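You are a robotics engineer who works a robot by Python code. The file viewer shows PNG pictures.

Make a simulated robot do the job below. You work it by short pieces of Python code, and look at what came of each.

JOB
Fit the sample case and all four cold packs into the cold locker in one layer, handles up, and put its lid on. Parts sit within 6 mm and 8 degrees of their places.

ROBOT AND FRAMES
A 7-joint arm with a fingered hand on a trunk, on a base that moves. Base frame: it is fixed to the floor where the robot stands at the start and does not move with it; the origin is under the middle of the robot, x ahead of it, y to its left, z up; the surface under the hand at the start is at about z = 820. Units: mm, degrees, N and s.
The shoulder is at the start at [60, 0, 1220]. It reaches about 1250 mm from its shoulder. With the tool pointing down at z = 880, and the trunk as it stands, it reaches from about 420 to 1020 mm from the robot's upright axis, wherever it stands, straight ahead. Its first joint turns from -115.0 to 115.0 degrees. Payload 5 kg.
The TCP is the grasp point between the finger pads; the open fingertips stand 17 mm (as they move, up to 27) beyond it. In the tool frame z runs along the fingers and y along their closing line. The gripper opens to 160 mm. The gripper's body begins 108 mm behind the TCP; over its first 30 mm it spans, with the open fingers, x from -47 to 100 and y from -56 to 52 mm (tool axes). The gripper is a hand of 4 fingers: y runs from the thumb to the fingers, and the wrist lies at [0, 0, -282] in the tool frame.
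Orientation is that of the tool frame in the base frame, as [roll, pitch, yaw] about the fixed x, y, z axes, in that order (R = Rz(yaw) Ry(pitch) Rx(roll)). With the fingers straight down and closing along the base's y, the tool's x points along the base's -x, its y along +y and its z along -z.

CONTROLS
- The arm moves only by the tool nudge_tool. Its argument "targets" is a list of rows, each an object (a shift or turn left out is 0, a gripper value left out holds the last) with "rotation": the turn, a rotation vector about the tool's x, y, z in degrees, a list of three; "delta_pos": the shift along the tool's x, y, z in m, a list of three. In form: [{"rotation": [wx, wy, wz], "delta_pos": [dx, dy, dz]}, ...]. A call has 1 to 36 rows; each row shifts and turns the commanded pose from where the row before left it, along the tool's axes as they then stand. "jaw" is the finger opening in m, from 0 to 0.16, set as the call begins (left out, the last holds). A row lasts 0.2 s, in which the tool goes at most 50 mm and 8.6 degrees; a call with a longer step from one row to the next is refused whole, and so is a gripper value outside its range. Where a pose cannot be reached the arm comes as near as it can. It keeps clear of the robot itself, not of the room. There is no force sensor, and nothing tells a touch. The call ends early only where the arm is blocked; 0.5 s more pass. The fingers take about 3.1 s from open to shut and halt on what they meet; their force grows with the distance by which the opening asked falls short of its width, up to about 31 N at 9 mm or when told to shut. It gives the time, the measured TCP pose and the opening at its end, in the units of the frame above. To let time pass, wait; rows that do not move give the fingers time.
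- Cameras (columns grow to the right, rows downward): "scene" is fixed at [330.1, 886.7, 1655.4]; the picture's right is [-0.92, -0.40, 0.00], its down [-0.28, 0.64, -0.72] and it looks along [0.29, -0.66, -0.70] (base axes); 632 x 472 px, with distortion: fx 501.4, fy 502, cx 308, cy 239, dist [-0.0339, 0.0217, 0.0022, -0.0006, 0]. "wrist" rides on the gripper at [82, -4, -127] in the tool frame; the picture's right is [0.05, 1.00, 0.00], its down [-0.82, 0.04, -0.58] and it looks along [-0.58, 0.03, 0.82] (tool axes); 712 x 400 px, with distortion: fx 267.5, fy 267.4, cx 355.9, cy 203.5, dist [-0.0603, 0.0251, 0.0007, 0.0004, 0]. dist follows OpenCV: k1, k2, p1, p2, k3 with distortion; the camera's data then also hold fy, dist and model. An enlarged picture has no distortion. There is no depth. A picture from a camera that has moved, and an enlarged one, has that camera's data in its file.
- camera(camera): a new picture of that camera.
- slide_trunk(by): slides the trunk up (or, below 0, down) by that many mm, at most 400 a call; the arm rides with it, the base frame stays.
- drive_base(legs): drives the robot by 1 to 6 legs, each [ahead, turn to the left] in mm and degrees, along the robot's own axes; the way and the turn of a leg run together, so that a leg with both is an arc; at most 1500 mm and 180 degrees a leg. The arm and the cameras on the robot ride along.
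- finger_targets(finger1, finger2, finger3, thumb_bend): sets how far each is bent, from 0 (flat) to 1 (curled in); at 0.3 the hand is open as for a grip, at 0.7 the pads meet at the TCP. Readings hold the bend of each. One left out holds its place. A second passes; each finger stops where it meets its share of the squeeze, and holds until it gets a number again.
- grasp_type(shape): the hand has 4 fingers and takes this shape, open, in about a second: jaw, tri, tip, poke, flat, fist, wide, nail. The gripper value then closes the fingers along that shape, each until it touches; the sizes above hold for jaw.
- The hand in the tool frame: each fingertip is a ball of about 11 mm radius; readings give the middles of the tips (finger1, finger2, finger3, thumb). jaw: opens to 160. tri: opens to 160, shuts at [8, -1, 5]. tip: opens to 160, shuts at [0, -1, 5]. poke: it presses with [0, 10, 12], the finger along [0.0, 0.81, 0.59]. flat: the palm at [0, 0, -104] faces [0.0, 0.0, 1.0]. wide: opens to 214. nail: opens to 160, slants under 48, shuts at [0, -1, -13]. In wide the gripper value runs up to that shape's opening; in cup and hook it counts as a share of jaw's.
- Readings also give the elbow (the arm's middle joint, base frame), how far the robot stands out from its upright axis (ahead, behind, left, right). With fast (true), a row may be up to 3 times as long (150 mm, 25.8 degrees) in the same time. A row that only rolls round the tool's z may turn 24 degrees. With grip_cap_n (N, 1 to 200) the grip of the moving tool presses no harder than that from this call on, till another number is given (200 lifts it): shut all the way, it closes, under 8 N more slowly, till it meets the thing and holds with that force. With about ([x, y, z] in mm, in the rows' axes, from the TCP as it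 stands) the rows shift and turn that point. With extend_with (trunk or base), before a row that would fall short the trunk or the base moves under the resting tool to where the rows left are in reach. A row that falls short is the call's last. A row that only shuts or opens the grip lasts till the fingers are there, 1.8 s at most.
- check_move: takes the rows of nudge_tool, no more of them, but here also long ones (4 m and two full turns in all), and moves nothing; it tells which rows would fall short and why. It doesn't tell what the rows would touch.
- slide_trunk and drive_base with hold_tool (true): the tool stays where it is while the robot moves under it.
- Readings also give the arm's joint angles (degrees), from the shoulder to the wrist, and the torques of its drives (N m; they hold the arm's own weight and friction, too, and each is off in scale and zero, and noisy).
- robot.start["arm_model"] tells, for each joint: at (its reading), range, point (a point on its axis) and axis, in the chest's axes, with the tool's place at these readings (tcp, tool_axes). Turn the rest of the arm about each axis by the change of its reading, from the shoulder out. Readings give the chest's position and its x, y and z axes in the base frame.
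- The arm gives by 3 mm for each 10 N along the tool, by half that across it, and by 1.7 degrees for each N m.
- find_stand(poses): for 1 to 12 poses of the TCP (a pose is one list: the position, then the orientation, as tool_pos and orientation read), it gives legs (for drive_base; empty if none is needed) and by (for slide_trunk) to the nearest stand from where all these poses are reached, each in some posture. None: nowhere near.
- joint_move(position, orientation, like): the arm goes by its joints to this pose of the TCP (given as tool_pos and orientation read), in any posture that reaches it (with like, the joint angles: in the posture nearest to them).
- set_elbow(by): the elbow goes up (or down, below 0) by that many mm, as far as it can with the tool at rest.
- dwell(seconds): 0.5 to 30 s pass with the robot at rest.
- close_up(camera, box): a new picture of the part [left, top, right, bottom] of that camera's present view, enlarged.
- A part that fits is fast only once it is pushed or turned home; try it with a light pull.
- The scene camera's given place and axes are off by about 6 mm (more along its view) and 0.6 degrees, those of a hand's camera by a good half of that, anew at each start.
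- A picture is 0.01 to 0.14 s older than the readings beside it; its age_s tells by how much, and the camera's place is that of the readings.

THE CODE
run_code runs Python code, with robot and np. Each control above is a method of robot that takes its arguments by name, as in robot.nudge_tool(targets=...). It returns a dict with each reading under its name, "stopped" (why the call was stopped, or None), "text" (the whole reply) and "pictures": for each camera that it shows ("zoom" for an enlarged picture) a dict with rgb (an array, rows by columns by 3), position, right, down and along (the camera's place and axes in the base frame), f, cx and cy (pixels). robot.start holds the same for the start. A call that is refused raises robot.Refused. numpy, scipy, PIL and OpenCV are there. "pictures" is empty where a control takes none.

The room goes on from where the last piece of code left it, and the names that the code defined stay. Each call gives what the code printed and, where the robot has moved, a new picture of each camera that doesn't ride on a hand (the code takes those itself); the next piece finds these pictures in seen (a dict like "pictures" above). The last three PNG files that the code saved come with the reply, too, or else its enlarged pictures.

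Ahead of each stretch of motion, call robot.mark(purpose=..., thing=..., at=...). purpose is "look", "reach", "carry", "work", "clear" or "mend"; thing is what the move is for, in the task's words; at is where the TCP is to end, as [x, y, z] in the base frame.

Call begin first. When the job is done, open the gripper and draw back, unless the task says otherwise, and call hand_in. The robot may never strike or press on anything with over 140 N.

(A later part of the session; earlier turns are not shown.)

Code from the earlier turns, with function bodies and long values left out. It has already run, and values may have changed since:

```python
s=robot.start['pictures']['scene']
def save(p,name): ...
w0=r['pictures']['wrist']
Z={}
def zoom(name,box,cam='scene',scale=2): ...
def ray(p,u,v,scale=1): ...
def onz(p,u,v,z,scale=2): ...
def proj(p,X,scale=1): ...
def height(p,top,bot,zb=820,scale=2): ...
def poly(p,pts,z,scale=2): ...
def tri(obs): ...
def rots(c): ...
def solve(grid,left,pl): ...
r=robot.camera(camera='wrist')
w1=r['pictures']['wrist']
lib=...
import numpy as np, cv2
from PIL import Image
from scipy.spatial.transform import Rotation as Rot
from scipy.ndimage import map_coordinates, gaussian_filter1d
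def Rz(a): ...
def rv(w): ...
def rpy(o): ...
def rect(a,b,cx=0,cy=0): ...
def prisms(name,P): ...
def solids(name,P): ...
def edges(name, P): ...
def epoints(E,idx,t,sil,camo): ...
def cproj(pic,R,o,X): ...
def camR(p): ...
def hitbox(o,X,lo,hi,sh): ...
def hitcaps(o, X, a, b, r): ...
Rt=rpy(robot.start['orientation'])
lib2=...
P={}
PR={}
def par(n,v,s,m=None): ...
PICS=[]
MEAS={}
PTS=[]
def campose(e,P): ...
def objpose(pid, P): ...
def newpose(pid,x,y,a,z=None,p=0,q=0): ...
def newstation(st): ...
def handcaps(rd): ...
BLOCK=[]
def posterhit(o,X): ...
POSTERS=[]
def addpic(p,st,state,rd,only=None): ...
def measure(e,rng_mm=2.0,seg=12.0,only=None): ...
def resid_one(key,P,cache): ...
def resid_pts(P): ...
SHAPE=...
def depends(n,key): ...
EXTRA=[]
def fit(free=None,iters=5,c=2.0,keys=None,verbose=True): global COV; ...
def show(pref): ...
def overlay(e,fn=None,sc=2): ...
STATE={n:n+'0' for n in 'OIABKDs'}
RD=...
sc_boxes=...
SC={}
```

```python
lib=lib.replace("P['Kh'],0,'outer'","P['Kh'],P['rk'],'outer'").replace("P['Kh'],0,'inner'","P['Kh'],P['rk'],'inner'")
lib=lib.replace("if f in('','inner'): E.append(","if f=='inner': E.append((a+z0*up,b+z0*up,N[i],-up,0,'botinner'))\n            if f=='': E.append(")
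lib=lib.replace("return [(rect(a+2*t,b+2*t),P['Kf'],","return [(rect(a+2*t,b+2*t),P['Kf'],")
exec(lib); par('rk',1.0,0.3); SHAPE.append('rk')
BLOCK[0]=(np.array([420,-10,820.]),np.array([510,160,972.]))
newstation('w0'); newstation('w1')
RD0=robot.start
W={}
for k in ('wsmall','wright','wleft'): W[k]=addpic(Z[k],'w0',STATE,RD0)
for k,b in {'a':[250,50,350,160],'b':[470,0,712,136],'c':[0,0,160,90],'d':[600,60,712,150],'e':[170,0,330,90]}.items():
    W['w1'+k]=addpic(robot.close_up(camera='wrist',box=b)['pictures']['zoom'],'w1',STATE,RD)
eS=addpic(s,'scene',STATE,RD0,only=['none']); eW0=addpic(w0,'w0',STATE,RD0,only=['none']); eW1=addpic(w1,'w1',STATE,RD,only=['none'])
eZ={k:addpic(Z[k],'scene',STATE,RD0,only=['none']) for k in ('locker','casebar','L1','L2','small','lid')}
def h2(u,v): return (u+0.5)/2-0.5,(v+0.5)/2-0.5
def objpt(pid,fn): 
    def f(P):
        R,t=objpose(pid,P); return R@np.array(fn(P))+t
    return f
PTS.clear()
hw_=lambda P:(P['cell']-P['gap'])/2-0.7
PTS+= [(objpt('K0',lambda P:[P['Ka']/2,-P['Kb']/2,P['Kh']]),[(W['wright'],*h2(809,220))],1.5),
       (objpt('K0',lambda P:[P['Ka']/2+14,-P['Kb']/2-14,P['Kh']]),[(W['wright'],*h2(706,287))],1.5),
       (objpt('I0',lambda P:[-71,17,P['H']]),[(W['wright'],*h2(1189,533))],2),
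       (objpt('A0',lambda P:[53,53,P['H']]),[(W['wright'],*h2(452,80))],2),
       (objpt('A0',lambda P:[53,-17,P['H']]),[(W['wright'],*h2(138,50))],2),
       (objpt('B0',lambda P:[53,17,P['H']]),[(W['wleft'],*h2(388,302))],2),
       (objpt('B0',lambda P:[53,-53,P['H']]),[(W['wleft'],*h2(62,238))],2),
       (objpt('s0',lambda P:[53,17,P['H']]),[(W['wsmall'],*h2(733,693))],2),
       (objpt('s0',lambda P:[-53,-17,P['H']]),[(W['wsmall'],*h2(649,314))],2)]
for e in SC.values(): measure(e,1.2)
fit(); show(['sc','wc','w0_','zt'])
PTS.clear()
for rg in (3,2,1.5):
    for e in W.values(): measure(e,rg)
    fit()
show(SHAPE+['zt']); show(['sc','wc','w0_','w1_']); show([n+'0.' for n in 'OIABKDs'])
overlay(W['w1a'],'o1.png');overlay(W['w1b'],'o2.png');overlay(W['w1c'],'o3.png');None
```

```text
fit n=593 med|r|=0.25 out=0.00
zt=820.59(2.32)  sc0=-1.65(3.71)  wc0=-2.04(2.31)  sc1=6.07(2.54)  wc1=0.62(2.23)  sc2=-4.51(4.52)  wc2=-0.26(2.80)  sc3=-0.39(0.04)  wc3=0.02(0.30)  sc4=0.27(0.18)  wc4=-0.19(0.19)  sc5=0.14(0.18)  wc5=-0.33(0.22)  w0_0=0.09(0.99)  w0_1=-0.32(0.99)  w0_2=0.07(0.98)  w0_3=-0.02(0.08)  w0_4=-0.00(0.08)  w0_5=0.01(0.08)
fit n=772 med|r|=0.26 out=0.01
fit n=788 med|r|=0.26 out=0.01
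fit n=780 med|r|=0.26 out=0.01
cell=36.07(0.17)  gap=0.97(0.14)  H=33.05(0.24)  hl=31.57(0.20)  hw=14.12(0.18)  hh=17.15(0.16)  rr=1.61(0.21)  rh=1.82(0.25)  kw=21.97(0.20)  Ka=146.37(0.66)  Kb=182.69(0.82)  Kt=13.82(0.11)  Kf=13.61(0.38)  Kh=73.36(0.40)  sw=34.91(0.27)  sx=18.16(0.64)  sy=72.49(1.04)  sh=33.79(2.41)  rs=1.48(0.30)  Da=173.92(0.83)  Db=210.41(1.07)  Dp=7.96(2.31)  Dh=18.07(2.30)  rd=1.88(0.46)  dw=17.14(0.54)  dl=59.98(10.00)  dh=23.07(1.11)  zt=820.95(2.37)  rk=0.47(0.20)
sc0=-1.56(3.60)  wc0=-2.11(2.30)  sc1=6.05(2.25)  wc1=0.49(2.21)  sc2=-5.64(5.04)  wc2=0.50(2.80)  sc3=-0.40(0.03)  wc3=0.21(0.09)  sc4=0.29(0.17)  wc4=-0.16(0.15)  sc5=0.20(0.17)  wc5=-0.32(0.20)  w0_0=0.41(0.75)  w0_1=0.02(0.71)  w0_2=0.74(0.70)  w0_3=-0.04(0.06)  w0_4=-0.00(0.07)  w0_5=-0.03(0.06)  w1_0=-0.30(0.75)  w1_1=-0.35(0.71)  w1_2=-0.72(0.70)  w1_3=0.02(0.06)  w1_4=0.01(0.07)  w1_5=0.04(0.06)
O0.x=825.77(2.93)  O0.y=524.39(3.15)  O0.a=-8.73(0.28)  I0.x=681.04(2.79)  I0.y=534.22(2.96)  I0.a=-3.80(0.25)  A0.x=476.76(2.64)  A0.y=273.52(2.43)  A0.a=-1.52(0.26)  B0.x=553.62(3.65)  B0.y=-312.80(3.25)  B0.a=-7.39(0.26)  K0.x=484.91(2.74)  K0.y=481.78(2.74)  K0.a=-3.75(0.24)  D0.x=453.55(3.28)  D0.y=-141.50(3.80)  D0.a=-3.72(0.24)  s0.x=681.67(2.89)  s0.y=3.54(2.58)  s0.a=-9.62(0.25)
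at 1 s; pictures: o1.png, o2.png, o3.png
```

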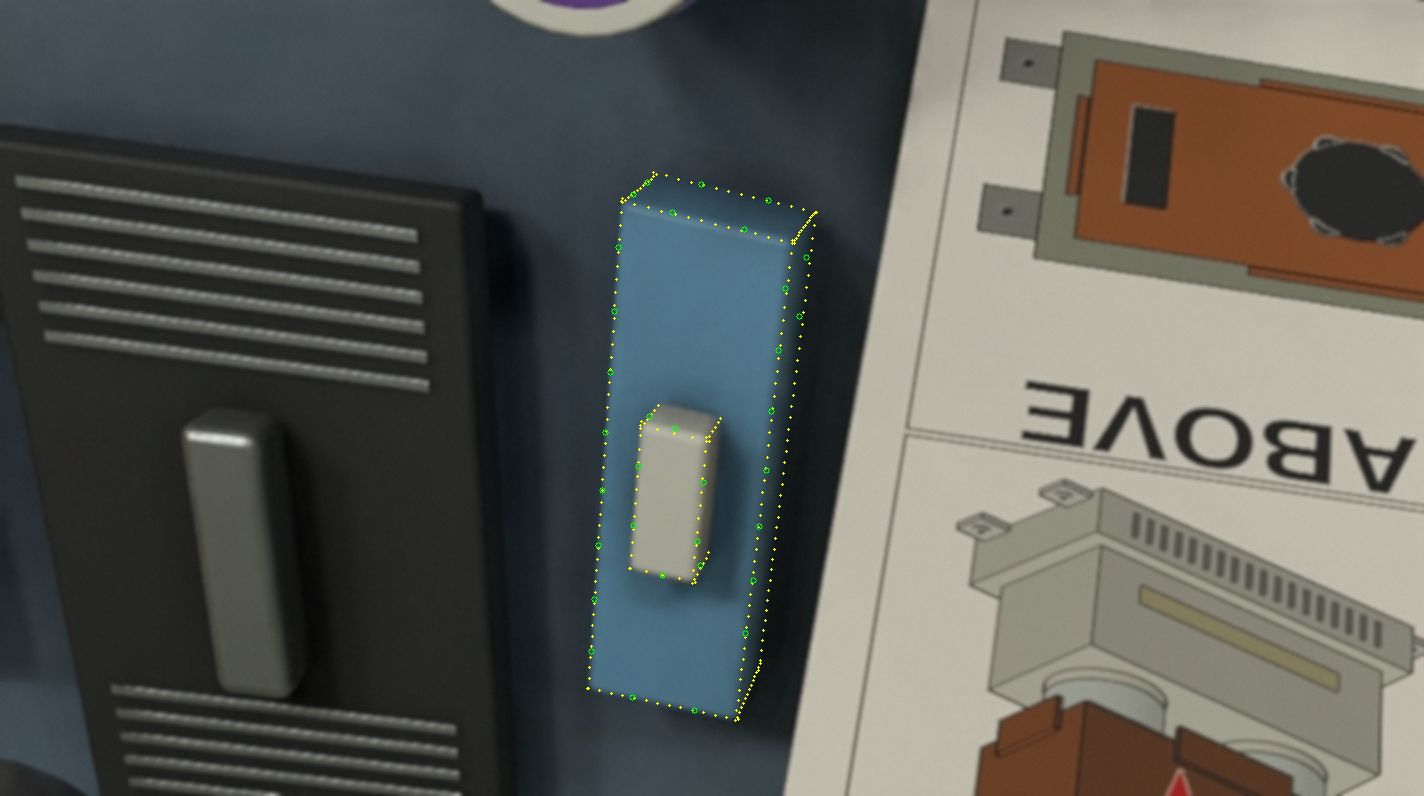

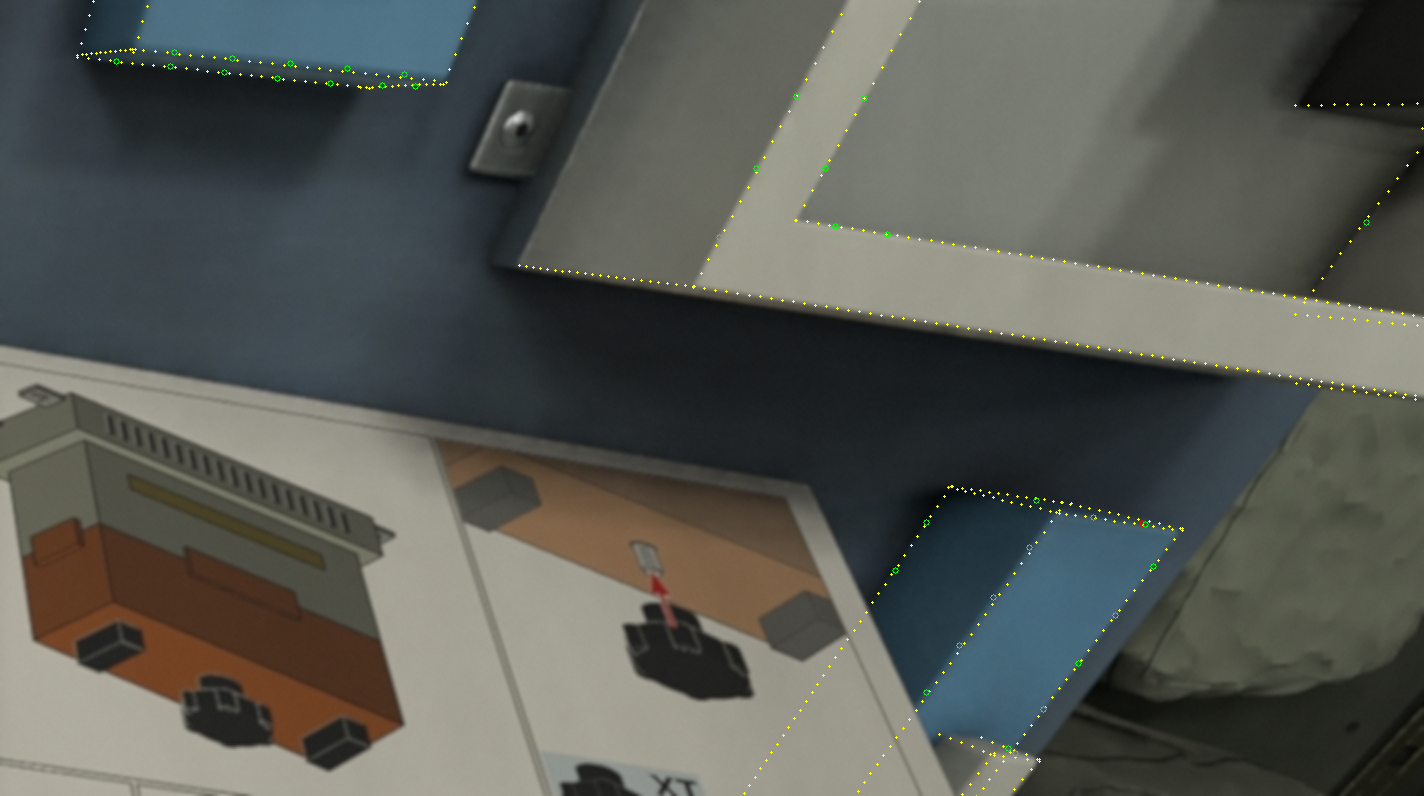

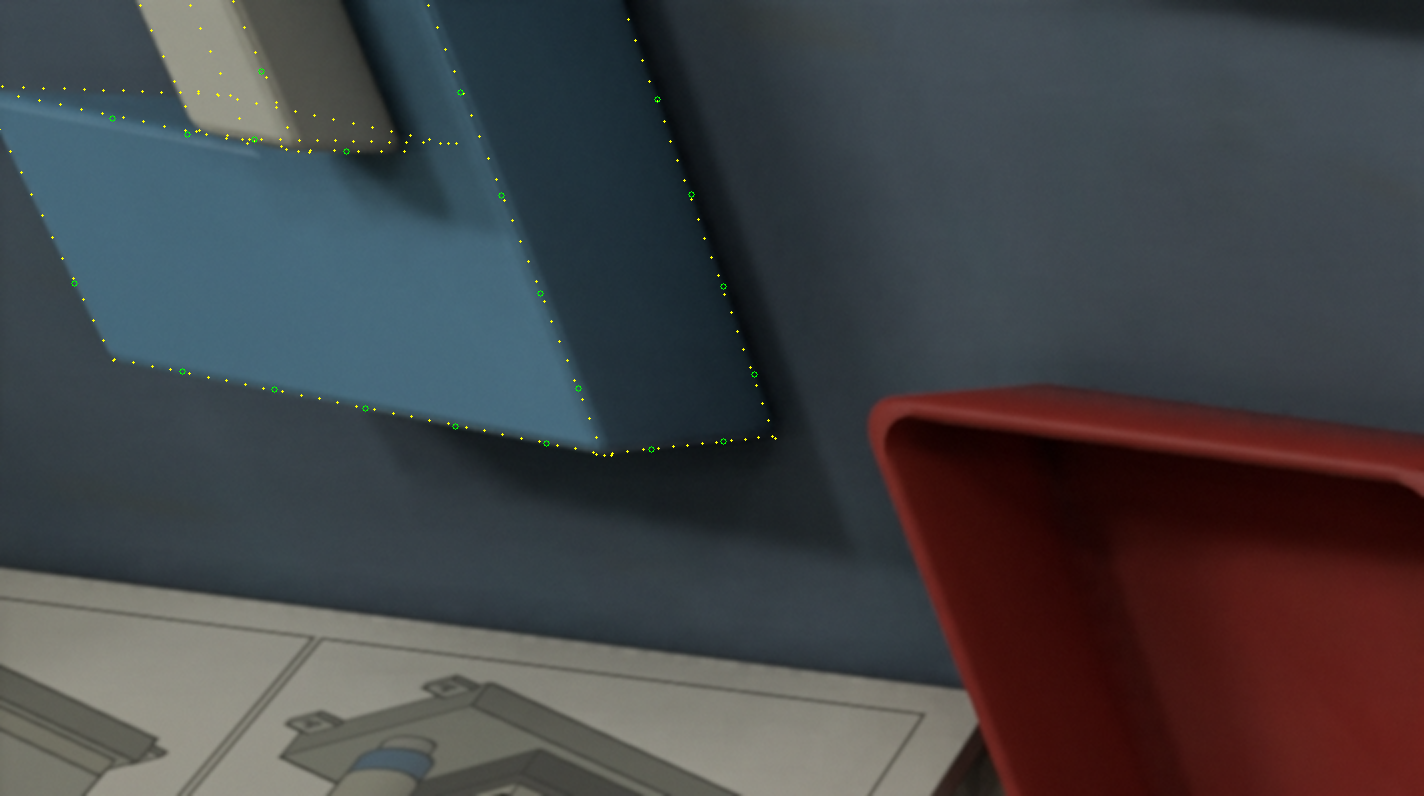

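```python
def cray(e,u,v,sc=1):
    p=e['pic']; R,o=campose(e,P); q=dict(p); q.update(position=o,right=R[:,0],down=R[:,1],along=R[:,2]); return ray(q,u,v,sc)
def ctri(obs):
    A=np.zeros((3,3));b=np.zeros(3);R_=[]
    for e,u,v,sc in obs:
        o,d=cray(e,u,v,sc); M=np.eye(3)-np.outer(d,d); A+=M; b+=M@o; R_.append((o,M))
    X=np.linalg.solve(A,b); return X,[round(float(np.linalg.norm(M@(X-o))),1) for o,M in R_]
def conz(e,u,v,z,sc=2):
    o,d=cray(e,u,v,sc); return o+d*(z-o[2])/d[2]
print('p1 near bottom',ctri([(SC['K3'],256,199,2),(W['w1b'],808,485,2)]), conz(SC['K3'],256,199,824))
print('p1 far bottom',ctri([(eS,351,233,1),(W['wsmall'],888,90,2)]),conz(W['wsmall'],888,90,824))
print('p1 near top',ctri([(eS,165,243,1),(eW0,706,289,1)]))
print('p1 far top',ctri([(eS,283,133,1),(eW0,294,244,1)]))
print('can top',ctri([(eZ['small'],773,500,2),(W['wsmall'],603,45,2)]))
print('p2 bottom near',ctri([(eZ['L2'],148,450,2),(W['wleft'],645,463,2)]),conz(W['wleft'],645,463,824), conz(W['wleft'],0,381,824),conz(eZ['L2'],500,0,824))
print('filter corner',ctri([(eZ['small'],524,570,2),(W['wsmall'],535,318,2)]),ctri([(eZ['small'],704,313,2),(W['wsmall'],172,268,2)]))
print('tray corner',ctri([(eZ['L2'],160,692,2),(W['wleft'],955,322,2)]),ctri([(eZ['L2'],305,497,2),(W['wleft'],577,275,2)]))
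p=robot.close_up(camera='scene',box=[150,110,370,380])['pictures']['zoom']; eP=addpic(p,'scene',STATE,RD,only=['none']); overlay(eP,'o1.png')
p=robot.close_up(camera='scene',box=[320,0,440,160])['pictures']['zoom']; eP2=addpic(p,'scene',STATE,RD,only=['none']); overlay(eP2,'o2.png')
p=robot.close_up(camera='scene',box=[340,165,450,300])['pictures']['zoom']; eP3=addpic(p,'scene',STATE,RD,only=['none']); overlay(eP3,'o3.png');None
```

```text
p1 near bottom (array([609.9, 479.6, 825.6]), [0.0, 0.0]) [610.4 478.8 824. ]
p1 far bottom (array([572.8,  58.6, 824.6]), [0.3, 0.3]) [572.5  58.5 824. ]
p1 near top (array([ 760.2,  464.2, 1088.9]), [0.6, 0.6])
p1 far top (array([ 757.8,   35.5, 1046.1]), [3.6, 3.6])
can top (array([564.4,   5.9, 916.4]), [0.5, 0.5])
p2 bottom near (array([ 640.3, -257.7,  855.2]), [0.7, 0.7]) [ 647.6 -284.4  824. ] [ 637.1 -444.7  824. ] [ 631.8 -543.1  824. ]
filter corner (array([630.3, -39.3, 843.1]), [1.2, 1.2]) (array([ 623.7, -137.8,  843.3]), [0.6, 0.6])
tray corner (array([ 605.8, -167.3,  856.5]), [1.0, 1.0]) (array([ 600.1, -253.8,  855.3]), [0.2, 0.2])
at 1 s; pictures: o1.png, o2.png, o3.png
```

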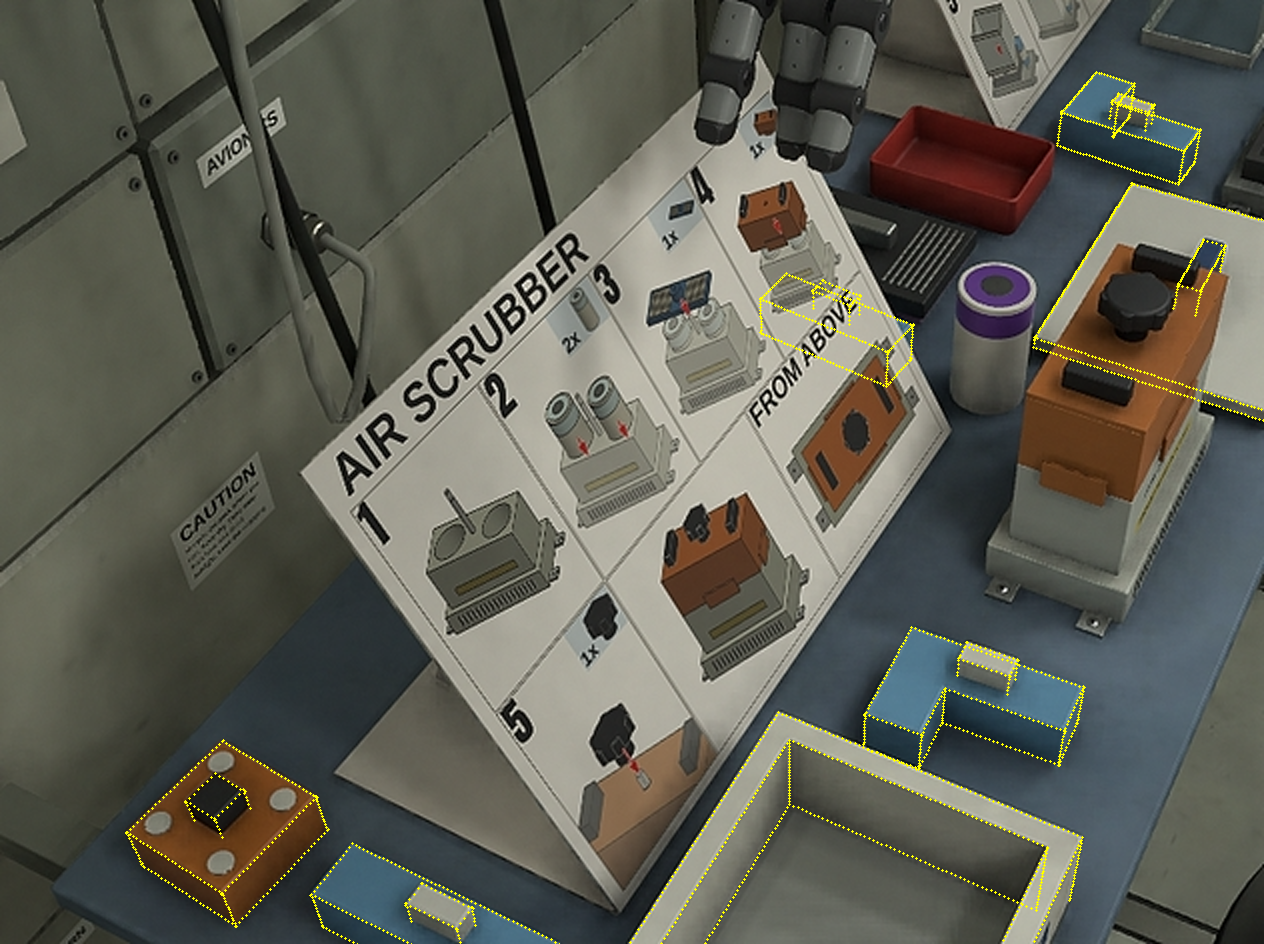

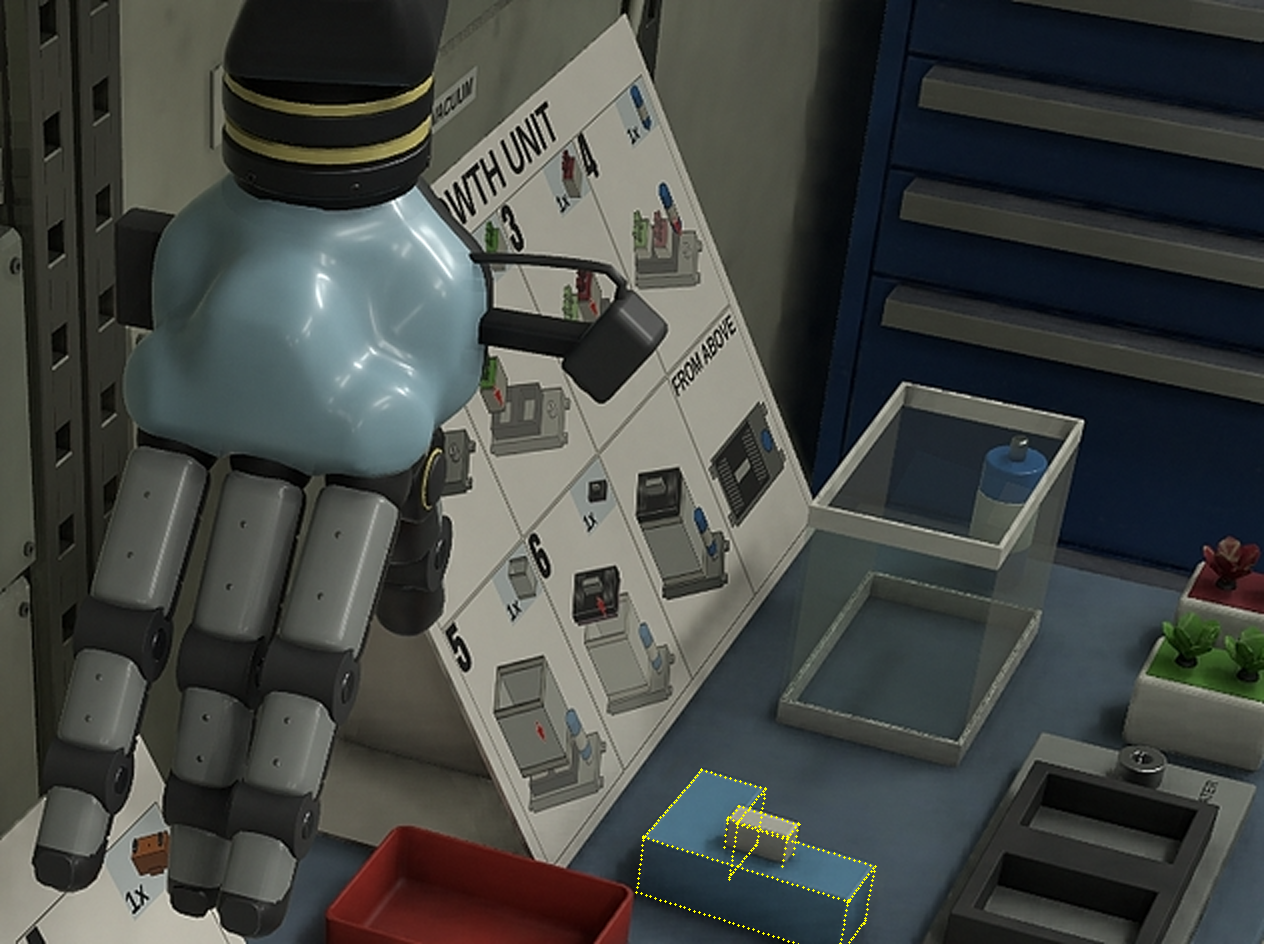

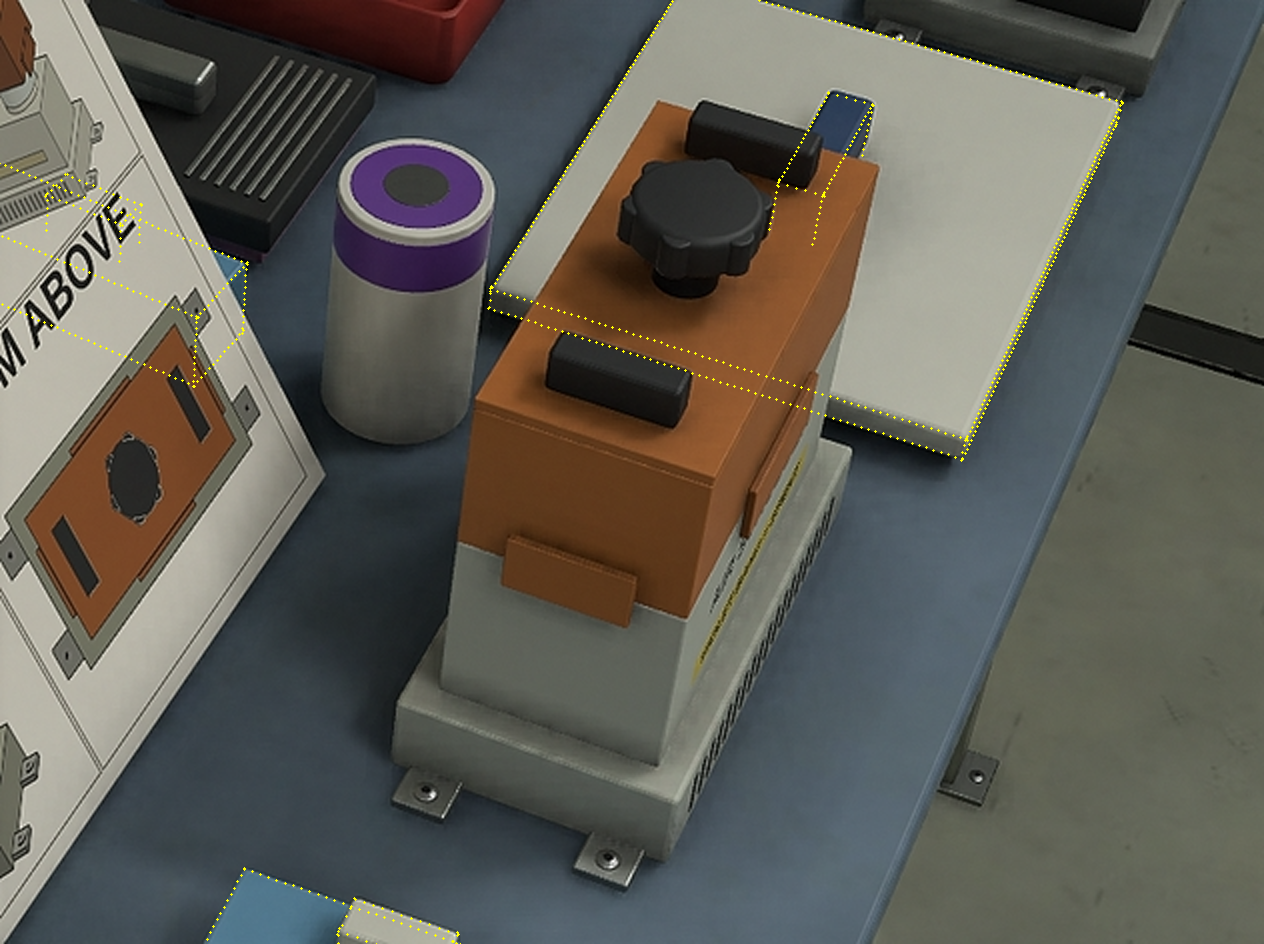

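```python
POSTERS[0]=np.array([[610,479.6,825],[572.8,58.6,825],[723,43.2,1089],[760.2,464.2,1089.]])
POSTERS.append(np.array([[647.6,-284.4,824],[621,-706,824],[772,-716,1088],[798,-294,1088.]]))
def ori(psi,lean=0,tilt=0): return Rz(psi)@rv([180,0,0])@rv([0,-lean,0])@rv([-tilt,0,0])
CMD=[np.array([634.2,98.6,1136.3]),ori(180)]
LOG=[]
def plan(wps,start=None,vmax=42.,wmax=7.8,blend=40.,acc=3,dec=4,n=None):
    # wps: list of (pos,R); corners are rounded, speed eases in and out
    p0,R0=start or CMD; pts=[(np.array(p0,float),R0)]+[(np.array(p,float),R) for p,R in wps]
    S=[pts[0][0]]; Wv=[]; cost=[0]; Rs=[R0]
    for (a,Ra),(b,Rb) in zip(pts[:-1],pts[1:]):
        w=Rot.from_matrix(Ra.T@Rb).as_rotvec(); c=max(np.linalg.norm(b-a)/vmax,np.degrees(np.linalg.norm(w))/wmax,1e-3); m=max(2,int(c*40))
        for i in range(1,m+1): S.append(a+(b-a)*i/m); Rs.append(Ra@Rot.from_rotvec(w*i/m).as_matrix()); cost.append(cost[-1]+c/m)
    S=np.array(S); cost=np.array(cost); T=cost[-1]
    Q=Rot.from_matrix(np.array(Rs)).as_quat()
    for i in range(1,len(Q)):
        if Q[i]@Q[i-1]<0: Q[i]*=-1
    F=np.c_[S,Q]; h=blend/vmax
    def at(s):
        hh=min(h,s,T-s); ss=np.linspace(s-hh,s+hh,21); f=np.stack([np.interp(ss,cost,F[:,j]) for j in range(7)],1).mean(0)
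        return f[:3],Rot.from_quat(f[3:]).as_matrix()
    N=n or 1
    while True:
        v=np.minimum(np.minimum((np.arange(N)+0.7)/acc,(N-np.arange(N)-0.4)/dec),1.0)
        if n or v.sum()>=T: break
        N+=1
    ss=np.cumsum(v)/v.sum()*T; poses=[at(min(x,T)) for x in ss]; poses[-1]=pts[-1]
    rows=[]; p,R=pts[0]
    for q,Rq in poses:
        rows.append(dict(rotation=np.degrees(Rot.from_matrix(R.T@Rq).as_rotvec()).round(4).tolist(),delta_pos=(R.T@(q-p)/1000).round(6).tolist())); p,R=q,Rq
    return rows,poses
def status(r):
    R=rpy(r['orientation']); print('t',r['time'],'pos',r['tool_pos'],'err',np.array(r['tool_pos'])-CMD[0],'rot err',np.round(np.degrees(Rot.from_matrix(R@CMD[1].T).as_rotvec()),2).tolist(),'open',r['opening'],'stopped',r['stopped'])
    print('  tips',r['fingertips'],'bend',r['bend']); print('  q',r['joint angles'],'tq',r['joint torques'],'elbow',r['elbow'],'chest',r['chest position'])
def go(wps,jaw=None,cap=None,tail=0,**k):
    global RD
    rows,poses=plan(wps,**k); rows+= [dict(rotation=[0,0,0],delta_pos=[0,0,0])]*tail
    assert len(rows)<=36,len(rows)
    kw={}
    if jaw is not None: kw['jaw']=jaw
    if cap is not None: kw['grip_cap_n']=cap
    r=robot.nudge_tool(targets=rows,**kw); CMD[0],CMD[1]=poses[-1]; RD=r; LOG.append((CMD[0].copy(),CMD[1].copy(),r)); print('rows',len(rows)); status(r)
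    extra=[l for l in r['text'].split('\n') if l.split(':')[0] not in r]; print(extra)
    return r
def chk(wps,**k):
    rows,poses=plan(wps,**k); print(len(rows),robot.check_move(targets=rows)['text'])
Rs_=ori(270+P['s0.a'],12,1.5)
pin=np.array([P['s0.x'],P['s0.y'],P['zt']+P['H']+12.3]); Gs=pin-Rs_@np.array([0,-1.3,12])
print(Gs, Gs-Rs_[:,2]*90)
chk([(Gs-Rs_[:,2]*255,ori(235,6)),(Gs-Rs_[:,2]*170,Rs_),(Gs,Rs_)])
# width of the hand's far side, from the scene picture
Rh=ori(180); th=np.array([634.2,98.4,1136.3])
for nm,(u,v),y in [('block',(117,225),10),('block',(117,320),10),('block',(122,210),-10),('body',(126,385),40),('cam',(668,328),-4),('cam',(605,402),10),('wrist',(224,100),0),('wrist',(433,100),0)]:
    o,d=cray(eP2,u,v,2); o=Rh.T@(o-th); d=Rh.T@d; print(nm,o+d*(y-o[1])/d[1])
```

```text
[680.3   1.2 878.1] [679.5 -17.6 966.1]
18 every row is in reach
fingertips at the last pose, as now bent (base frame): [[553.0, -10.0, 884.0], [592.0, 18.0, 869.0], [563.0, 48.0, 897.0], [772.0, -12.0, 867.0]]
block [ -60.1   10.  -159.9]
block [ -60.8   10.  -130.7]
block [ -67.6  -10.  -155.7]
body [ -44.3   40.  -126. ]
cam [ 107.3   -4.  -152.3]
cam [  94.7   10.  -133.8]
wrist [ -29.8    0.  -197.3]
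wrist [  33.8    0.  -206.7]
at 1 s; pictures: scene
```

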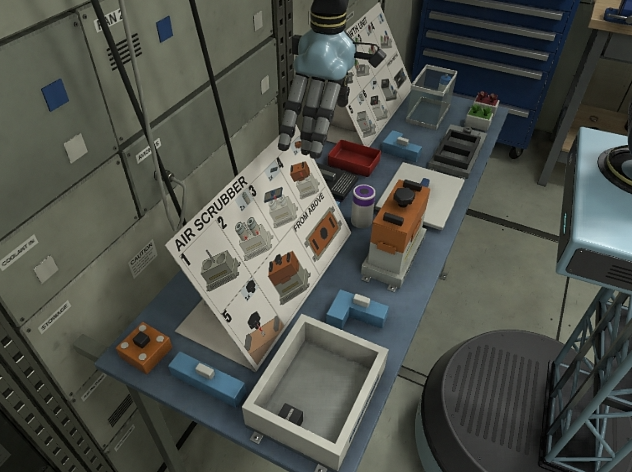

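```python
robot.mark(purpose='reach',thing='short cold pack',at=Gs.round(0).tolist())
r=go([(Gs-Rs_[:,2]*255,ori(235,6)),(Gs-Rs_[:,2]*170,Rs_),(Gs-Rs_[:,2]*90,Rs_)],jaw=0.046)
NST=[1]
def bbox(e,name,pid,pad=6):
    R,o=campose(e,P); Ro,to=objpose(pid,P); pts=[]
    for lo,hi in solids(name,P):
        for i in np.linspace(0,1,4):
            for j in np.linspace(0,1,4):
                for k in (0,1): pts.append(lo+(hi-lo)*[i,j,k])
    X=np.array(pts)@Ro.T+to; Y=(X-o)@R; ok=(Y[:,2]>20)&(abs(Y[:,0])<1.6*Y[:,2])&(abs(Y[:,1])<1.1*Y[:,2])
    if ok.sum()<3: return None
    uv,_=cproj(e['pic'],R,o,X[ok]); Hh,Ww=e['pic']['rgb'].shape[:2]
    b=[max(0,uv[:,0].min()-pad),max(0,uv[:,1].min()-pad),min(Ww,uv[:,0].max()+pad),min(Hh,uv[:,1].max()+pad)]
    return [int(x) for x in b] if b[2]-b[0]>20 and b[3]-b[1]>20 else None
def tiles(b,mw,mh):
    nx=int(np.ceil((b[2]-b[0])/mw)); ny=int(np.ceil((b[3]-b[1])/mh)); xs=np.linspace(b[0],b[2],nx+1); ys=np.linspace(b[1],b[3],ny+1)
    return [[int(xs[i]),int(ys[j]),int(xs[i+1]),int(ys[j+1])] for i in range(nx) for j in range(ny)]
def station(names,scene=()):
    NST[0]+=1; st='w%d'%NST[0]; newstation(st)
    p=robot.camera(camera='wrist')['pictures']['wrist']; full=addpic(p,st,STATE,RD,only=['none']); L=[]
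    for n in names:
        b=bbox(full,n,STATE[n])
        if b is None: continue
        for t in tiles(b,330,185): L.append(addpic(robot.close_up(camera='wrist',box=t)['pictures']['zoom'],st,STATE,RD,only=[n]))
    for n in scene:
        b=bbox(eS,n,STATE[n],pad=3)
        if b is None: continue
        for t in tiles(b,105,79): L.append(addpic(robot.close_up(camera='scene',box=t)['pictures']['zoom'],'scene',STATE,RD,only=[n]))
    ST[st]=dict(full=full,L=L,rd=RD,cmd=(CMD[0].copy(),CMD[1].copy())); return st,full,L
ST={}
st,full,L=station('sKAIO'); print(len(L))
overlay(full,'o1.png'); overlay(L[0],'o2.png'); zoom('hand',[270,40,400,200]);None
```

```text
rows 16
t 5.4 pos [678.9, -18.7, 962.2] err [-0.6 -1.1 -3.9] rot err [-0.07, 0.21, 0.16] open 46.5 stopped None
  tips [[30.8, 124.2, -14.9], [-0.1, 32.7, 6.1], [-29.8, 124.8, -15.3], [-0.7, -36.3, 4.0]] bend [0.02, 0.59, 0.02, 0.58]
  q [37.1, 43.7, 39.3, 110.1, -23.8, 36.8, -157.3] tq [-1.08, -32.22, 9.04, -9.05, 0.26, -0.24, -0.14] elbow [370.2, -201.5, 1558.8] chest [-0.9, -1.1, 1222.8]
[]
5
at 5 s; pictures: scene, o1.png, o2.png, hand.png
```

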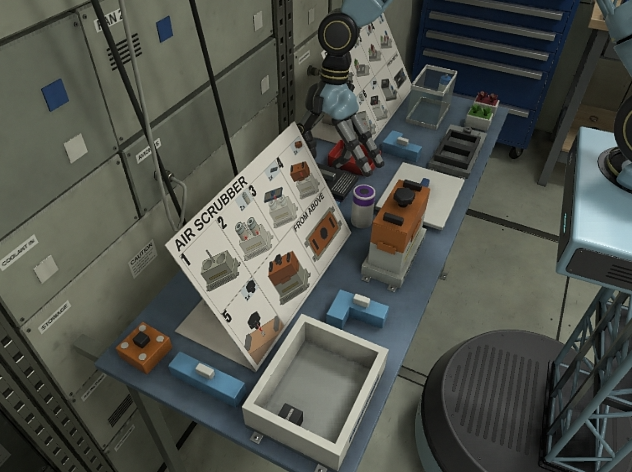

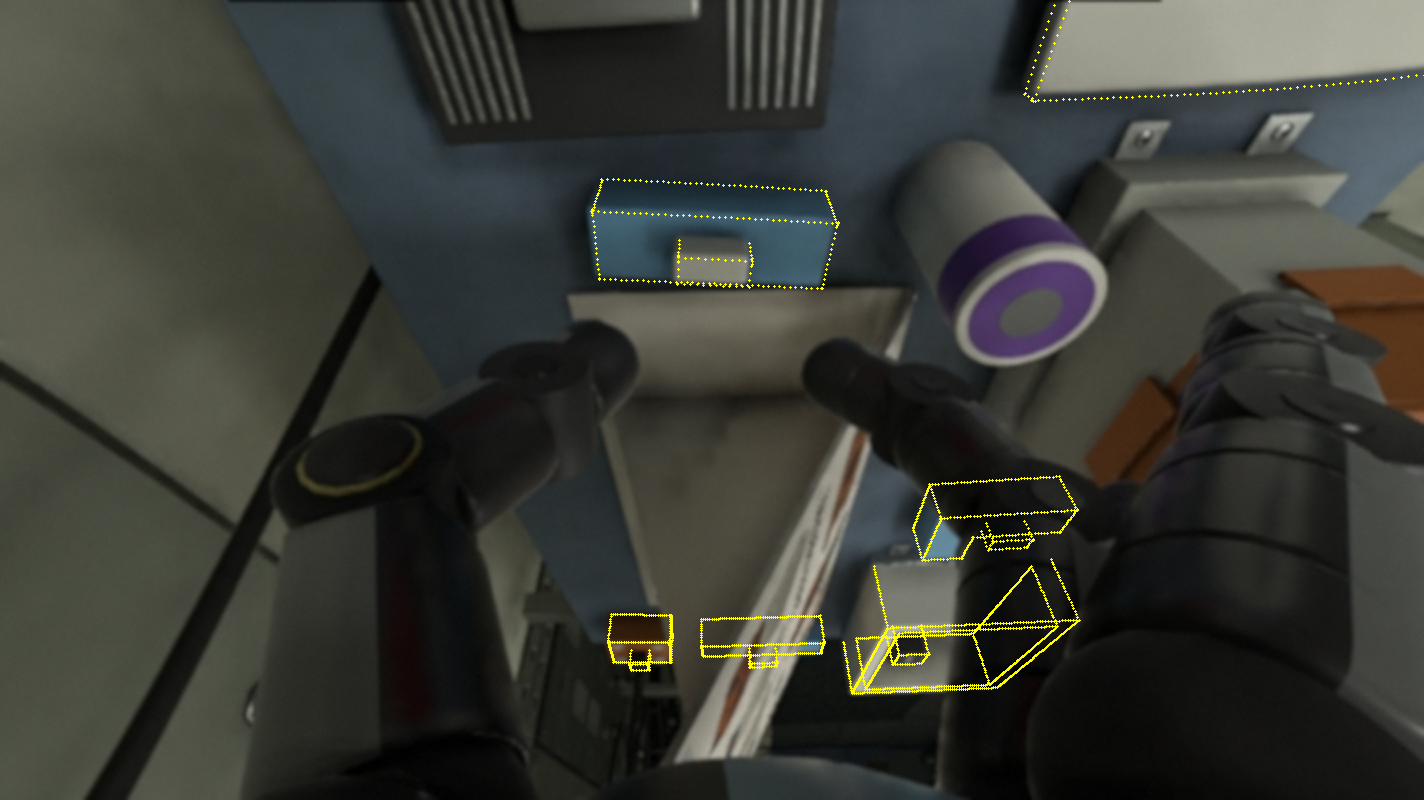

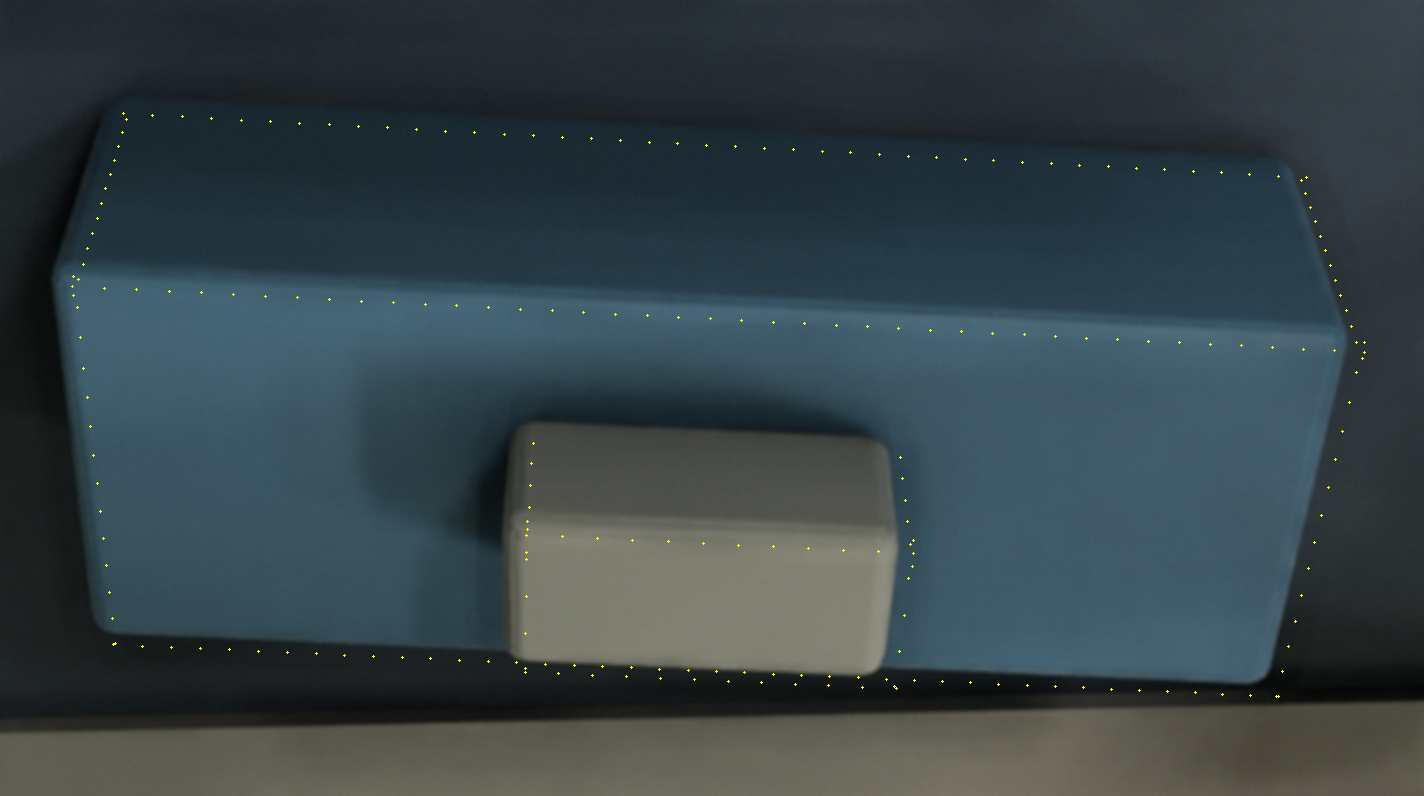

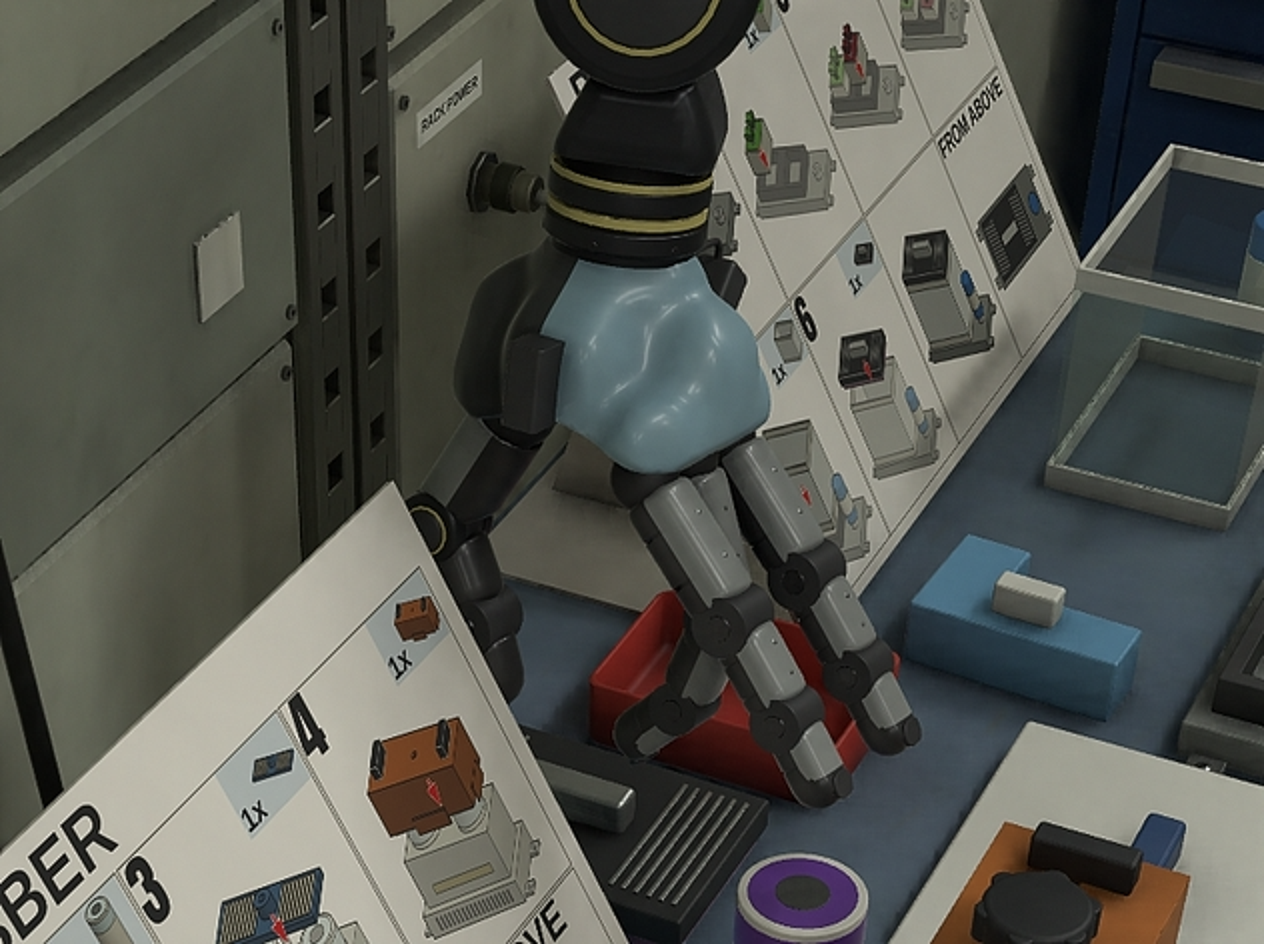

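```python
eD=addpic(robot.close_up(camera='wrist',box=[500,0,712,110])['pictures']['zoom'],st,STATE,RD,only=['D'])
eH=addpic(Z['hand'],'scene',STATE,RD,only=['none'])
eT=addpic(zoom('tips',[230,140,500,260],cam='wrist'),st,STATE,RD,only=['none'])
eO=addpic(robot.close_up(camera='wrist',box=[285,290,385,345])['pictures']['zoom'],st,STATE,RD,only=['O'])
for rg in (3,2,1.2):
    for e in (L[0],eD): measure(e,rg)
    fit()
show(SHAPE+['zt']); show(['sc','wc','w0_','w1_','w2_']); show([n+'0.' for n in 'OIABKDs'])
Rt=rpy(RD['orientation']); print(Rt.T@camR(full['pic'])*1000, Rt.T@(full['pic']['position']-np.array(RD['tool_pos'])))
def intool(e,u,v,x,sc=2):
    o,d=cray(e,u,v,sc); Rt=rpy(RD['orientation']); o=Rt.T@(o-np.array(RD['tool_pos'])); d=Rt.T@d; return o+d*(x-o[0])/d[0]
for nm,q in dict(thIP=(543,368),thMCP=(360,457),fDIP=(935,381),fPIP=(1045,480),iDIP=(1290,320),iPIP=(1330,412)).items(): print(nm,intool(full,*q,12 if nm[0]!='i' else 42))
for nm,q,x in [('iPIP',(718,628),-42),('iDIP',(776,726),-42),('iTip',(818,782),-30),('fDIP',(674,710),-11),('fTip',(638,737),0),('thMCP',(428,528),-13)]: print(nm,intool(eH,*q,x))
overlay(L[0],'o1.png');overlay(eD,'o2.png'); Image.open('tips.png').save('o3.png')
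```

```text
fit n=831 med|r|=0.26 out=0.01
fit n=831 med|r|=0.26 out=0.01
fit n=831 med|r|=0.26 out=0.01
cell=36.04(0.14)  gap=0.96(0.14)  H=33.05(0.23)  hl=31.63(0.18)  hw=14.15(0.17)  hh=17.15(0.15)  rr=1.66(0.20)  rh=1.89(0.24)  kw=21.98(0.20)  Ka=146.23(0.57)  Kb=182.50(0.70)  Kt=13.81(0.11)  Kf=13.60(0.37)  Kh=73.28(0.36)  sw=34.88(0.25)  sx=18.14(0.63)  sy=72.44(1.03)  sh=33.81(2.41)  rs=1.49(0.30)  Da=173.84(0.67)  Db=210.24(0.89)  Dp=7.10(0.56)  Dh=17.46(0.35)  rd=1.89(0.45)  dw=17.16(0.54)  dl=59.98(10.00)  dh=23.02(1.10)  zt=820.81(2.11)  rk=0.46(0.20)
sc0=-2.93(3.33)  wc0=-2.43(1.08)  sc1=5.36(1.90)  wc1=1.15(1.51)  sc2=-3.70(4.47)  wc2=2.11(2.03)  sc3=-0.41(0.03)  wc3=0.21(0.09)  sc4=0.30(0.15)  wc4=-0.15(0.13)  sc5=0.22(0.15)  wc5=-0.29(0.17)  w0_0=0.44(0.74)  w0_1=-0.08(0.70)  w0_2=1.00(0.62)  w0_3=-0.06(0.05)  w0_4=-0.00(0.07)  w0_5=-0.03(0.05)  w1_0=-0.27(0.74)  w1_1=-0.46(0.70)  w1_2=-0.46(0.62)  w1_3=0.00(0.05)  w1_4=0.02(0.07)  w1_5=0.04(0.05)  w2_0=-0.14(0.96)  w2_1=0.22(0.96)  w2_2=-0.51(0.71)  w2_3=0.01(0.08)  w2_4=0.04(0.07)  w2_5=0.00(0.06)
O0.x=827.23(1.90)  O0.y=523.53(1.99)  O0.a=-8.75(0.25)  I0.x=682.63(1.86)  I0.y=533.41(1.95)  I0.a=-3.82(0.22)  A0.x=478.43(1.45)  A0.y=273.08(1.43)  A0.a=-1.54(0.23)  B0.x=554.95(1.88)  B0.y=-312.49(1.93)  B0.a=-7.41(0.23)  K0.x=486.67(1.89)  K0.y=481.10(1.91)  K0.a=-3.77(0.21)  D0.x=455.18(1.64)  D0.y=-142.20(1.58)  D0.a=-3.74(0.21)  s0.x=682.98(1.03)  s0.y=3.33(1.04)  s0.a=-9.65(0.22)
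[[  50.5 -815.  -577.2]
 [ 998.7   42.7   27.1]
 [   2.6 -577.9  816.1]] [  82.4   -3.3 -128.4]
thIP [ 12.  -43.5 -16.6]
thMCP [ 12.  -69.2 -51.6]
fDIP [ 12.   53.4 -13.6]
fPIP [ 12.   63.8 -49.4]
iDIP [ 42.  109.4 -33.2]
iPIP [ 42.   84.2 -66.3]
iPIP [-42.   81.8 -68.3]
iDIP [-42.  110.8 -38.2]
iTip [-30.  126.  -15.9]
fDIP [-11.   53.8 -15.9]
fTip [ 0.  34.4  5.8]
thMCP [-13.  -63.2 -58.3]
at 5 s; pictures: o1.png, o2.png, o3.png
```

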